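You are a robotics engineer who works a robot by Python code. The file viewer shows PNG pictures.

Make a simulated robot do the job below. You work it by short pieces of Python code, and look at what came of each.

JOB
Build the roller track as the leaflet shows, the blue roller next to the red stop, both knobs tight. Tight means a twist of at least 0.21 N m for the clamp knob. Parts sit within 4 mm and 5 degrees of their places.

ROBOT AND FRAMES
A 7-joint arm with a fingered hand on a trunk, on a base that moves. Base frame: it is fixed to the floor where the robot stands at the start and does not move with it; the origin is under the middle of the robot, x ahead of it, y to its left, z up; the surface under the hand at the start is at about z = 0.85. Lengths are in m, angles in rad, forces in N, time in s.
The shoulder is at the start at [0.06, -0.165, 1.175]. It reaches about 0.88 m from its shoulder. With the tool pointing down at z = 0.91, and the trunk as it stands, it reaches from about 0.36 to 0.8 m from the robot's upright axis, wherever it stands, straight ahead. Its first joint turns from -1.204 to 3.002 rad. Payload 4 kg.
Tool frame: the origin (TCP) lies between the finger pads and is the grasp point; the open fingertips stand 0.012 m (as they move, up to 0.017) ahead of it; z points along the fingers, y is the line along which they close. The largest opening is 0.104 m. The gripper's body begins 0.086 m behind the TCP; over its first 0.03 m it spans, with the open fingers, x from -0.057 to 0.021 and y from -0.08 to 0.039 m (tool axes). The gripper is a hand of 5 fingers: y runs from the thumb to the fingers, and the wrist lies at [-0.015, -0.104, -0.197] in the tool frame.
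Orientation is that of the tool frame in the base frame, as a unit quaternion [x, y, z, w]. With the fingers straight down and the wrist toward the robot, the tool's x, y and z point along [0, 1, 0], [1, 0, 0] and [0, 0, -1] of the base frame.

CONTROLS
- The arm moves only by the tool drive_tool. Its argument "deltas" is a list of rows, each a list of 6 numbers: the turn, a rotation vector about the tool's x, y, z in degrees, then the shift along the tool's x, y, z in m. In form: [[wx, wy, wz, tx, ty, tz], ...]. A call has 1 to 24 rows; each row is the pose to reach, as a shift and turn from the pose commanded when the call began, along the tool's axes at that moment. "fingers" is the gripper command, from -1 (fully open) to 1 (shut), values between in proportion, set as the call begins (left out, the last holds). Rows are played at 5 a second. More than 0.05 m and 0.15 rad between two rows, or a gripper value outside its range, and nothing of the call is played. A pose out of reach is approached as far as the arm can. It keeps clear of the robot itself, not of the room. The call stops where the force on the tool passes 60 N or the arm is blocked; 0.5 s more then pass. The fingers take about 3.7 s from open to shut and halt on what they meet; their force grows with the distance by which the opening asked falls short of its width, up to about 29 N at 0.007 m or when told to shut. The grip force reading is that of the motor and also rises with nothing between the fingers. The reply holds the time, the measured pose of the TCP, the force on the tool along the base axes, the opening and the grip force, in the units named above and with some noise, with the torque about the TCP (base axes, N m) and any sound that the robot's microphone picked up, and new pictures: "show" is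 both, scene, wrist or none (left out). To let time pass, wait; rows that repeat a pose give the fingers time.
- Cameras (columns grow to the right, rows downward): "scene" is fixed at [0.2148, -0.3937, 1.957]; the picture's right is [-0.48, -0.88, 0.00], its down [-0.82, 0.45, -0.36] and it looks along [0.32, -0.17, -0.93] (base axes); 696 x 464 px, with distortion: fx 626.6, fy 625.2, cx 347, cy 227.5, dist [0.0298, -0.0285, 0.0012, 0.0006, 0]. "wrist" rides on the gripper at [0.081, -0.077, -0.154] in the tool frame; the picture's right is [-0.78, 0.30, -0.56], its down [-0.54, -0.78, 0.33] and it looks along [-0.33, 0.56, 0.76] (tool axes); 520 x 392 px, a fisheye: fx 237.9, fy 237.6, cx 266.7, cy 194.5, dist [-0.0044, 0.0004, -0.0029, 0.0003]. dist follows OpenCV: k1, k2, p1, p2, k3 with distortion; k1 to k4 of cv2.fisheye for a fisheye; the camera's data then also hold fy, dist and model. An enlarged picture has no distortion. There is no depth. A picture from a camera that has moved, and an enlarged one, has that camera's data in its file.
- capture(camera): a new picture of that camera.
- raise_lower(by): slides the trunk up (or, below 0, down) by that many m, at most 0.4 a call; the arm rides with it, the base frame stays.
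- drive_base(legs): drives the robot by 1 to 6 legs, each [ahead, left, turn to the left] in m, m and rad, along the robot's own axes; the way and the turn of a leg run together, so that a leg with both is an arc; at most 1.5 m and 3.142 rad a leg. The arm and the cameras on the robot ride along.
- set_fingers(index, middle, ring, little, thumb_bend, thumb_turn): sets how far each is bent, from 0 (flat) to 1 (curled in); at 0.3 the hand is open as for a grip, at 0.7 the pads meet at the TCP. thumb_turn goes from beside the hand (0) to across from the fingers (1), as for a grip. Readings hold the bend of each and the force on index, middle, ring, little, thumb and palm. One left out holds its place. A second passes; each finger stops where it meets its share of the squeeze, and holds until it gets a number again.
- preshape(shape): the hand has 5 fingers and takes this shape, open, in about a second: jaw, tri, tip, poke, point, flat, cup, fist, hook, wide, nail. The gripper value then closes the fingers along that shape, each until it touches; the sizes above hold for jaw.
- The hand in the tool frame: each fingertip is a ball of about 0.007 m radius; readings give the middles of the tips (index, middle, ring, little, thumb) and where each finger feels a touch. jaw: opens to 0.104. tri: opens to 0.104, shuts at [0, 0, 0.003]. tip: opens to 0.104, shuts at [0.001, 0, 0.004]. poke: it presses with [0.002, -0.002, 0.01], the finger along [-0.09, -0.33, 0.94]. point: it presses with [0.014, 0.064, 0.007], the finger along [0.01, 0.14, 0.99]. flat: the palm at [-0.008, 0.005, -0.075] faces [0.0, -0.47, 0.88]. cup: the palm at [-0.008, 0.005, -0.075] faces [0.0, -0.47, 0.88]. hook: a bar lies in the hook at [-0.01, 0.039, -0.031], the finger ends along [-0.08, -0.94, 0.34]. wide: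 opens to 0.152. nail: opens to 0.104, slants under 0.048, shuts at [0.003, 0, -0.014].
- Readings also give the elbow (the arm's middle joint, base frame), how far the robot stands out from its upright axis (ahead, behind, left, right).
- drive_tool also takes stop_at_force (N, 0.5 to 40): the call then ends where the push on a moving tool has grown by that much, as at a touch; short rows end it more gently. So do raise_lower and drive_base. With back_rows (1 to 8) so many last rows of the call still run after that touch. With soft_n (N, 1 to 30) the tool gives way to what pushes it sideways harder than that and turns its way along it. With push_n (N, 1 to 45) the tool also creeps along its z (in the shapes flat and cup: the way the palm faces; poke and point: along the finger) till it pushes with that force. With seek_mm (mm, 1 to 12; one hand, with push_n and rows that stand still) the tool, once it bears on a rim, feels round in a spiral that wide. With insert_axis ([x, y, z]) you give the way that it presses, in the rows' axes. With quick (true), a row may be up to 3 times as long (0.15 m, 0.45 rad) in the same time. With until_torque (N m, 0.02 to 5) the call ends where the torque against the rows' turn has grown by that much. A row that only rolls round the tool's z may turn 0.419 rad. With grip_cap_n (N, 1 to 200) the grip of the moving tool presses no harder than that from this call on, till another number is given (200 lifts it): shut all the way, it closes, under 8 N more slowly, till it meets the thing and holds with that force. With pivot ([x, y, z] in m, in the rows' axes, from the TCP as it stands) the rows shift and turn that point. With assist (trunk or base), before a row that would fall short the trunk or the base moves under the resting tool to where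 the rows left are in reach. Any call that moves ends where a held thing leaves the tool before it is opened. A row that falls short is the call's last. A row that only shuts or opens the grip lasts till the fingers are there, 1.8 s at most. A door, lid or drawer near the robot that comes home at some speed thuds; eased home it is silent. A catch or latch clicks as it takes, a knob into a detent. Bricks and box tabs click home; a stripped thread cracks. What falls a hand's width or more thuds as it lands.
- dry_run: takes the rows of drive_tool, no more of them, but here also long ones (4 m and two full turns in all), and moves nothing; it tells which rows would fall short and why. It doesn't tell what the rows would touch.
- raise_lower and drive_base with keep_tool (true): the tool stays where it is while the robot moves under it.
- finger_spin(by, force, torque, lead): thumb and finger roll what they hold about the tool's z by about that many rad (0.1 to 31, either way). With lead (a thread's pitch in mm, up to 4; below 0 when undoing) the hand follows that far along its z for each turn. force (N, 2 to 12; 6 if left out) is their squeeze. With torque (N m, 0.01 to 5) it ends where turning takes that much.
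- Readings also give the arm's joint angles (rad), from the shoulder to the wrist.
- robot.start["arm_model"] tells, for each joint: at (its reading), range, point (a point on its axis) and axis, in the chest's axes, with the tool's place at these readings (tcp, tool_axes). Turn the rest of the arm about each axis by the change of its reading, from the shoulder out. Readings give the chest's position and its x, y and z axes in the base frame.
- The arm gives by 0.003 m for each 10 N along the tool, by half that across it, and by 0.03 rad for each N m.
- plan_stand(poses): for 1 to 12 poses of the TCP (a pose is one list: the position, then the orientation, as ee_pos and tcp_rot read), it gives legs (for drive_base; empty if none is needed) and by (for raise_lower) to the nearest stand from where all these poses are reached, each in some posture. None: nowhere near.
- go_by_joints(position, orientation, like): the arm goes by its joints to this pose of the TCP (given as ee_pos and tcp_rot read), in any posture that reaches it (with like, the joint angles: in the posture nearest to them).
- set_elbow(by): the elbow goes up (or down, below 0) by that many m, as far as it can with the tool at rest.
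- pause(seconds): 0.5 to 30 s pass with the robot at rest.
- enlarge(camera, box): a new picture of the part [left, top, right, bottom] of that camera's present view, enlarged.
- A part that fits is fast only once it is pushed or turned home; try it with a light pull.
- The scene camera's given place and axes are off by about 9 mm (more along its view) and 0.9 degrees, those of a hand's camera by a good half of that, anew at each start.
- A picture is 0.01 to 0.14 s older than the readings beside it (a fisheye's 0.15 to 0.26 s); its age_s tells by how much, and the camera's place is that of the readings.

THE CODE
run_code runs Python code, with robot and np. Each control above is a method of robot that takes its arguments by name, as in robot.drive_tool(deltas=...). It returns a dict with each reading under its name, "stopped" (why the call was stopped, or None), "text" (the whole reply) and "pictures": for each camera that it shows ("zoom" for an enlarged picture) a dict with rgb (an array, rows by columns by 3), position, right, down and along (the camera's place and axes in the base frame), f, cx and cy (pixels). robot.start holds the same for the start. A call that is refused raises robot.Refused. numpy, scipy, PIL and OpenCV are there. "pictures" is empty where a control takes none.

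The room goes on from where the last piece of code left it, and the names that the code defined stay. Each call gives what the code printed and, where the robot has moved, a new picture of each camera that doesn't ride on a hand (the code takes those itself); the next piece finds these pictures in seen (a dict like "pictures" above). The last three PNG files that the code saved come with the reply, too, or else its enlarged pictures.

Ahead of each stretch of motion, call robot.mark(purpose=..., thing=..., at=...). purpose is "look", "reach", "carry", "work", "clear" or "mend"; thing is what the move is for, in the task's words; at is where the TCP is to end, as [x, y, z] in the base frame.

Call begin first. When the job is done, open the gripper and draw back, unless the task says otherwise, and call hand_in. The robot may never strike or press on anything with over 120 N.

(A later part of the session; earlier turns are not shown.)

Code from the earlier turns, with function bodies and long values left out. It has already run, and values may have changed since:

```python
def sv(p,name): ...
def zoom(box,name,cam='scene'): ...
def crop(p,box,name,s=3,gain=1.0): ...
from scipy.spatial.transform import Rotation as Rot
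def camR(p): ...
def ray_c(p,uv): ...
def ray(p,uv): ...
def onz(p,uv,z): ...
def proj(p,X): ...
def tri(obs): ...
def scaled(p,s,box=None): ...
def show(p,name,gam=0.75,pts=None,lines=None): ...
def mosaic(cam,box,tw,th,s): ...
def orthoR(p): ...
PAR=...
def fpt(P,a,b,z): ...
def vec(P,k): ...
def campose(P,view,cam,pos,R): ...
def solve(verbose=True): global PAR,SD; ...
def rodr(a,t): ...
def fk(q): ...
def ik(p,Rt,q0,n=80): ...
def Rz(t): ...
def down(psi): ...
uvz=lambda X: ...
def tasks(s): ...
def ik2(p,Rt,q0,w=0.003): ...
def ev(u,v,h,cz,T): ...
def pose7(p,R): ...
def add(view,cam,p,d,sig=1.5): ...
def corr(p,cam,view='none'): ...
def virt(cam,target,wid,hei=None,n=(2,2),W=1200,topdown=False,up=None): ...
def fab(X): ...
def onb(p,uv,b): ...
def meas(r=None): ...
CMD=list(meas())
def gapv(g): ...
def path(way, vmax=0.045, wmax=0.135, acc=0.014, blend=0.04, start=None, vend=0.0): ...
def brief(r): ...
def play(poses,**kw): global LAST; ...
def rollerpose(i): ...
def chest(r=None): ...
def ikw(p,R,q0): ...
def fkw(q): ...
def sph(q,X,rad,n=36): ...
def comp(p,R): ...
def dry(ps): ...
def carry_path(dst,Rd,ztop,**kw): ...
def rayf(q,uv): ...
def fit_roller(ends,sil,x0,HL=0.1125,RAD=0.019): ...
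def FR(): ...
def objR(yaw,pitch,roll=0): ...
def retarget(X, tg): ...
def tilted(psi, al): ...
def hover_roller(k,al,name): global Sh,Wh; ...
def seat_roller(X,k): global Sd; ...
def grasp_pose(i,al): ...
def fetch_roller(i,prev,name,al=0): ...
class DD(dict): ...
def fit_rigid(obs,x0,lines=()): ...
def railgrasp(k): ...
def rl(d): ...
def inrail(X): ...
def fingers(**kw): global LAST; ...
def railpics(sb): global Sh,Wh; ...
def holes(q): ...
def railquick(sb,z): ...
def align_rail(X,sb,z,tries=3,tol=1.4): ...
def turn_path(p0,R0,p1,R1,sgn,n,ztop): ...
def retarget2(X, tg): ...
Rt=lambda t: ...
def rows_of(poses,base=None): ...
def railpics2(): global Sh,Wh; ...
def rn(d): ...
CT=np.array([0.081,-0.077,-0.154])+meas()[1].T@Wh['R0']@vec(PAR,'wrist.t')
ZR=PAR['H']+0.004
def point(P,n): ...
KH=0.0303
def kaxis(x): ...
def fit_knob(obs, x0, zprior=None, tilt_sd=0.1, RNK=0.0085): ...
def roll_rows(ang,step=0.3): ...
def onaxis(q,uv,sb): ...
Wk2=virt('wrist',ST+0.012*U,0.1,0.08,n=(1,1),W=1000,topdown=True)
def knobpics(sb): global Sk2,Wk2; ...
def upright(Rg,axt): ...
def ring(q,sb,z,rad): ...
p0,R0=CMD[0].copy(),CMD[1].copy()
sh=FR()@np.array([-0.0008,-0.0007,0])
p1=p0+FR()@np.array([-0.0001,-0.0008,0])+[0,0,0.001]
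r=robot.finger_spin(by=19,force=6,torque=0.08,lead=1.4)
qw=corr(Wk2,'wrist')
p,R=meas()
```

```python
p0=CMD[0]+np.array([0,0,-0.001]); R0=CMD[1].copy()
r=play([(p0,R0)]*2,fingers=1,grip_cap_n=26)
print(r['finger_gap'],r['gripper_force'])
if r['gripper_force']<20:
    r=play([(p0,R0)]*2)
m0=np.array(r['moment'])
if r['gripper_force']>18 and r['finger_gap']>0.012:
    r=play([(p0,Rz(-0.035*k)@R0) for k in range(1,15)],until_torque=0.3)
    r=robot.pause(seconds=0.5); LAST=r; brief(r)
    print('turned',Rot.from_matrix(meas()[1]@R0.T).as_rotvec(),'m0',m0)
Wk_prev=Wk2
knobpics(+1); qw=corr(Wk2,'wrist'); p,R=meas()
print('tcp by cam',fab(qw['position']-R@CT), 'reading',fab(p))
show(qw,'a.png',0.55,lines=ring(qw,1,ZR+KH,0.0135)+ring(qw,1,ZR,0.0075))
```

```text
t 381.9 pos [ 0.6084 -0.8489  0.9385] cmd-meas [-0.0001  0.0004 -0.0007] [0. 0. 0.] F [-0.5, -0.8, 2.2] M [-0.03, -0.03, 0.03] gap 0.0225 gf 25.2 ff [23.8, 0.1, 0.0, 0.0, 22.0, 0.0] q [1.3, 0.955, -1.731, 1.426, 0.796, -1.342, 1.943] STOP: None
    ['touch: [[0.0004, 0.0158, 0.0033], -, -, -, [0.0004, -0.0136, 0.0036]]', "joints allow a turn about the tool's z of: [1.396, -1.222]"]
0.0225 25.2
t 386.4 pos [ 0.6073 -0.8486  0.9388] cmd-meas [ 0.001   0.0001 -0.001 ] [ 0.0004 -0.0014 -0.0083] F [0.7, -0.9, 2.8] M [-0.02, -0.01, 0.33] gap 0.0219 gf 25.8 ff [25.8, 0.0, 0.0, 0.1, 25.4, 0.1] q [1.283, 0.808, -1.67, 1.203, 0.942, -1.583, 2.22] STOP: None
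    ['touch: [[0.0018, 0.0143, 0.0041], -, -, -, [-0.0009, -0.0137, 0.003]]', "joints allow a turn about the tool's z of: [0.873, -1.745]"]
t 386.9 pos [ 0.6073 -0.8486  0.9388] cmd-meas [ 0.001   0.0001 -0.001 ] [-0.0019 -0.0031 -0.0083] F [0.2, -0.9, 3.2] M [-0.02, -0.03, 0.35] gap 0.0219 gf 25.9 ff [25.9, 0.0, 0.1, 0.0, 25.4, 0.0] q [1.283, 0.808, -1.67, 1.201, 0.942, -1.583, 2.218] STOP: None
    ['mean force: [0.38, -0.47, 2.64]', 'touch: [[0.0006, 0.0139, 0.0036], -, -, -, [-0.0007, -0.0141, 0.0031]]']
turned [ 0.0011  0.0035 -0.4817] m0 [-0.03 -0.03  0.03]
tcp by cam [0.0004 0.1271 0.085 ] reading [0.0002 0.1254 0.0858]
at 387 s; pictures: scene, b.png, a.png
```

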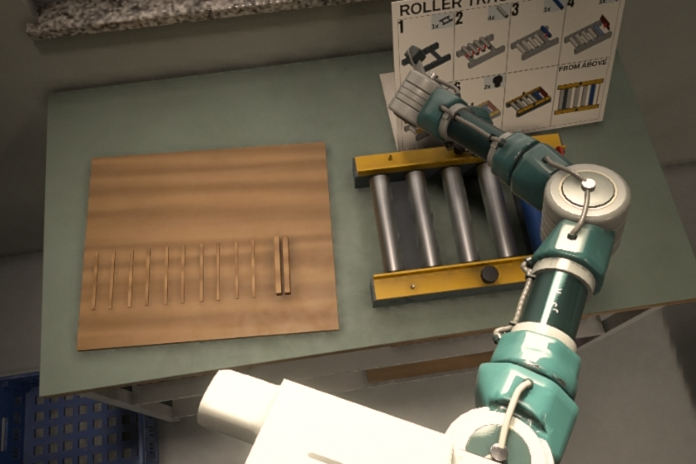

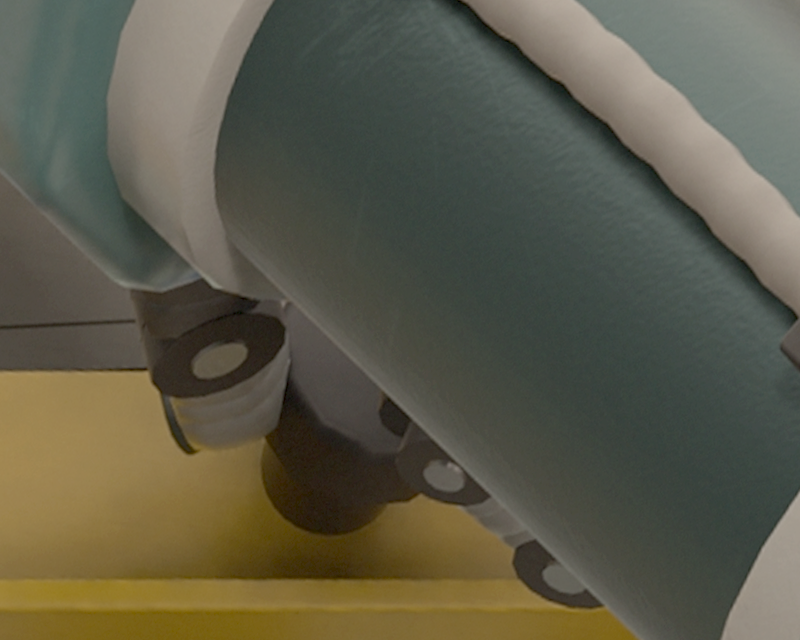

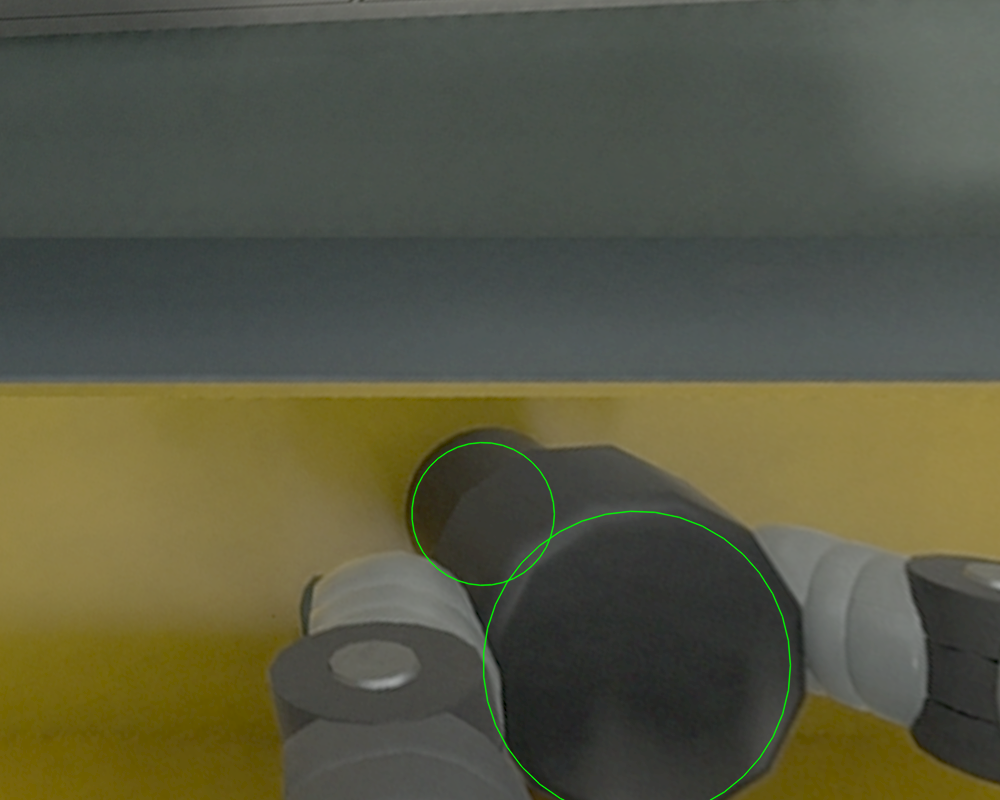

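```python
p0,R0=CMD[0].copy(),CMD[1].copy()
pe=fpt(PAR,-0.27,0.0,0.24); Re=down(PAR['fyaw']+np.radians(-10))
ps=path([(p0+[0,0,0.09],R0),(pe,Re)],blend=0.04)
print(len(ps),[np.round(fab(q[0]),3) for q in ps[:8]])
if dry(ps):
    robot.mark(purpose='clear',thing='second knob',at=list(map(float,pe)))
    r=play([(p0,R0)],fingers=gapv(0.046))
    if r['finger_gap']>0.036 and max(r['finger forces'])<1:
        r=play(ps,fingers=-1)
Sf=virt('scene',fpt(PAR,0,0,0.06),0.48,0.36,n=(4,3),W=1400,topdown=True); show(Sf,'a.png',0.7)
```

```text
15 [array([-0.   ,  0.126,  0.094]), array([-0.   ,  0.126,  0.118]), array([-0.002,  0.125,  0.154]), array([-0.024,  0.115,  0.181]), array([-0.05 ,  0.103,  0.187]), array([-0.076,  0.091,  0.193]), array([-0.102,  0.079,  0.199]), array([-0.128,  0.067,  0.206])]
every row is in reach
t 388.6 pos [ 0.6075 -0.8496  0.9381] cmd-meas [ 0.0008  0.0011 -0.0003] [-0.0016 -0.0011 -0.0001] F [-0.3, -0.7, 0.6] M [0.01, -0.03, -0.02] gap 0.0464 gf 0.1 ff [0.0, 0.0, 0.1, 0.0, 0.1, 0.0] q [1.281, 0.805, -1.67, 1.197, 0.946, -1.585, 2.225] STOP: None
    ['mean force: [-0.36, -0.01, 1.02]', "joints allow a turn about the tool's z of: [0.873, -1.745]"]
t 392.8 pos [ 0.5887 -0.5525  1.0905] cmd-meas [0.0007 0.0013 0.0025] [ 0.0002 -0.0045  0.0025] F [0.2, -0.2, 0.3] M [-0.02, -0.03, -0.01] gap 0.0918 gf 0.1 ff [0.0, 0.1, 0.0, 0.1, 0.0, 0.0] q [1.559, 0.817, -1.669, 2.154, 0.864, -1.573, 1.709] STOP: None
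    ["joints allow a turn about the tool's z of: [1.396, -4.363]"]
at 402 s; pictures: scene, a.png
```

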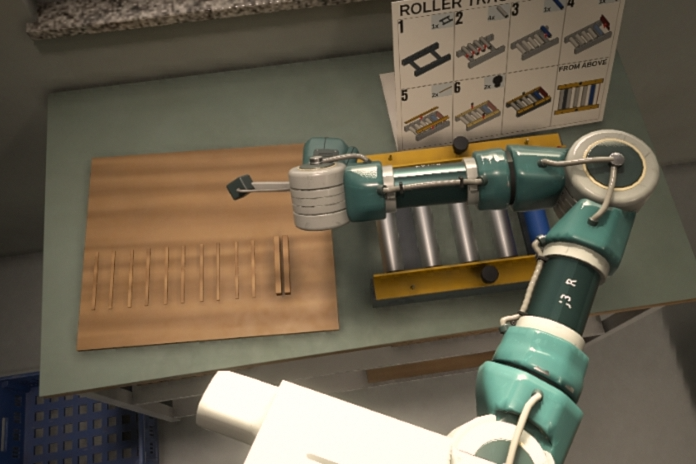

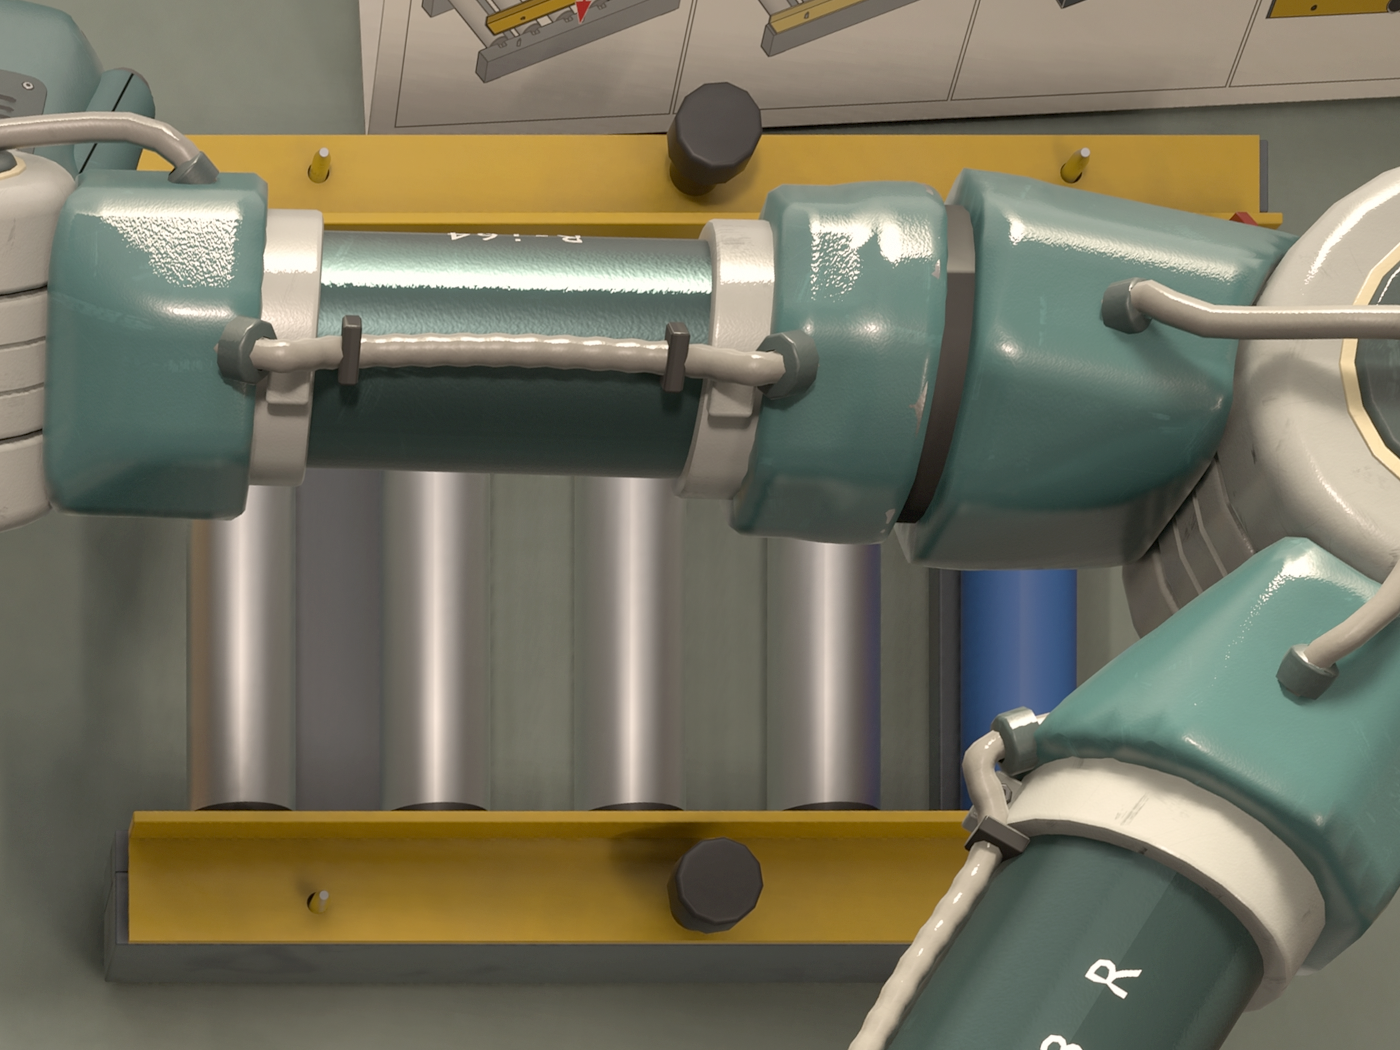

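```python
Wf=virt('wrist',fpt(PAR,-0.02,0,0.05),0.46,0.32,n=(2,2),W=1300,up=[0,0,1]); show(Wf,'a.png',0.6)
z=robot.enlarge(camera='scene',box=[390,0,630,150])['pictures']['zoom']; show(z,'b.png',0.7)
z2=robot.enlarge(camera='scene',box=[500,55,615,130])['pictures']['zoom']; show(z2,'c.png',0.7)
qs=corr(Sf,'scene','s0')
print('far knob top',onaxis(qs,(719,125),+1),'pins',[onz(qs,uv,ZR) for uv in [(318,171),(1071,171),(318,901)]])
```

```text
far knob top [0.0003 0.1271 0.0873] pins [array([ 1.0184, -0.9999,  0.0572]), array([ 0.8458, -1.4389,  0.0572]), array([ 0.592 , -0.8323,  0.0572])]
at 408 s; pictures: a.png, b.png, c.png
```

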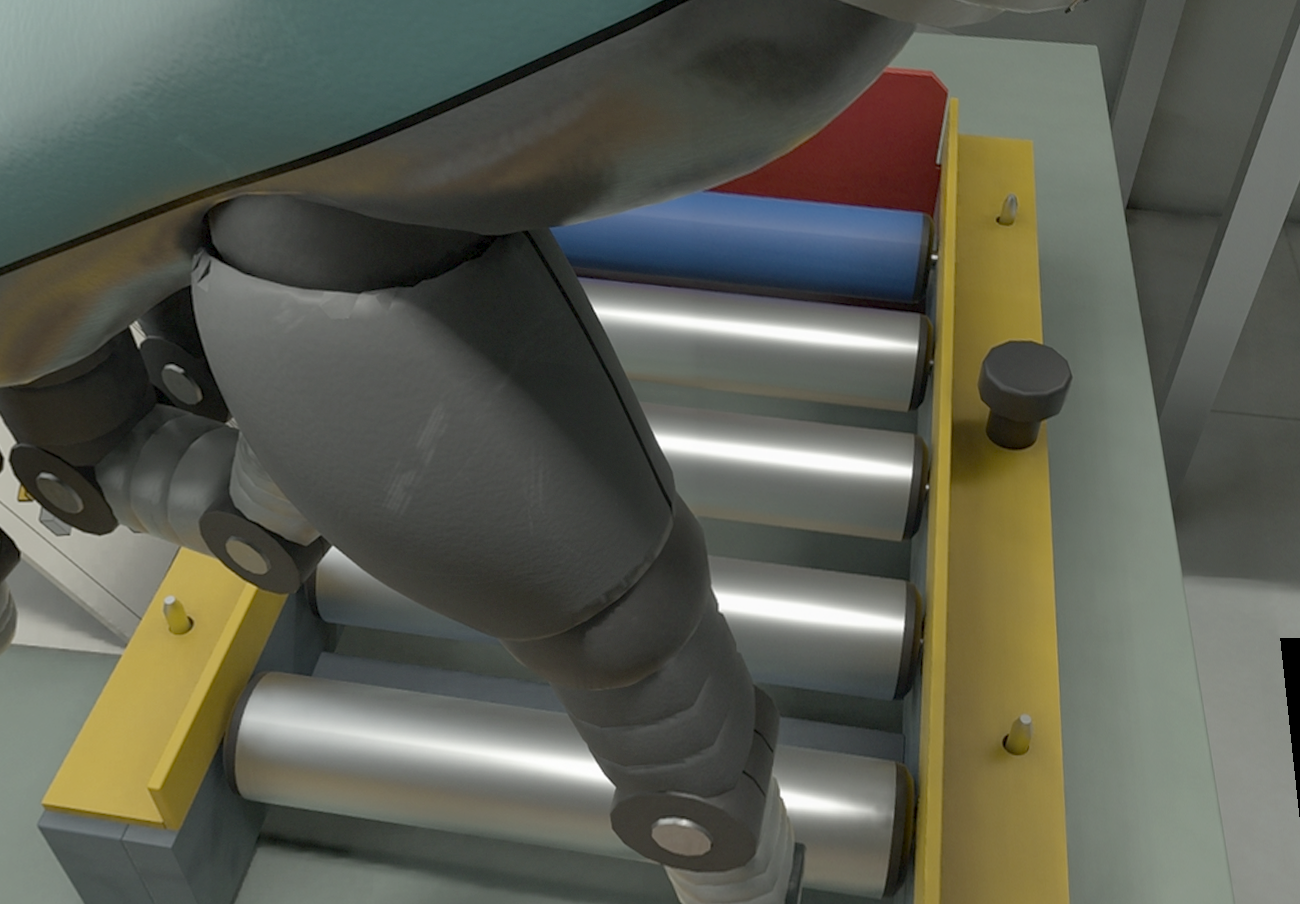

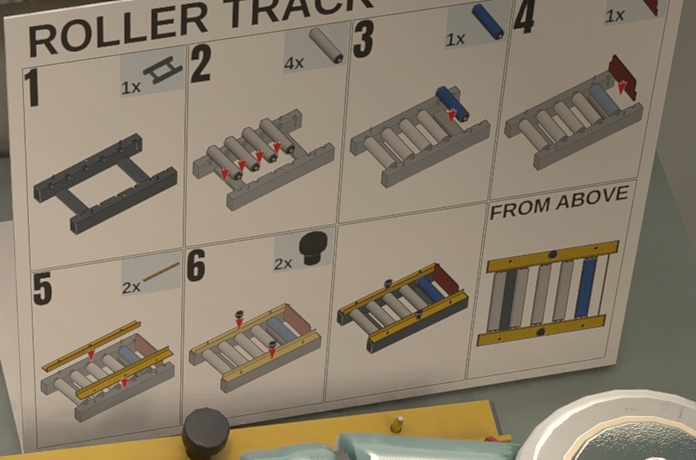

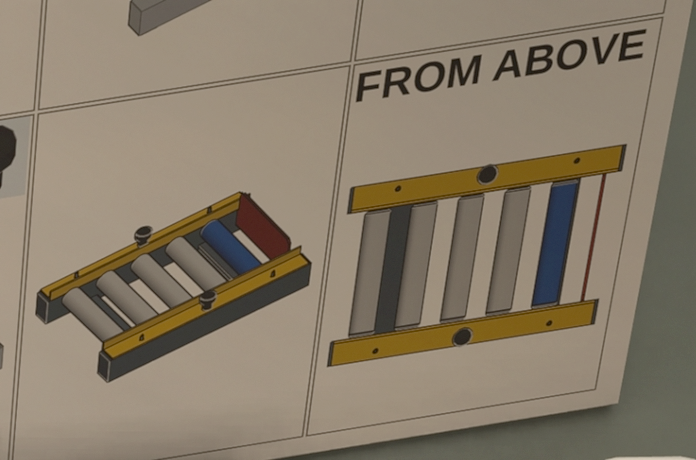

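Request:
hand_in()

```text
Handed in.
```

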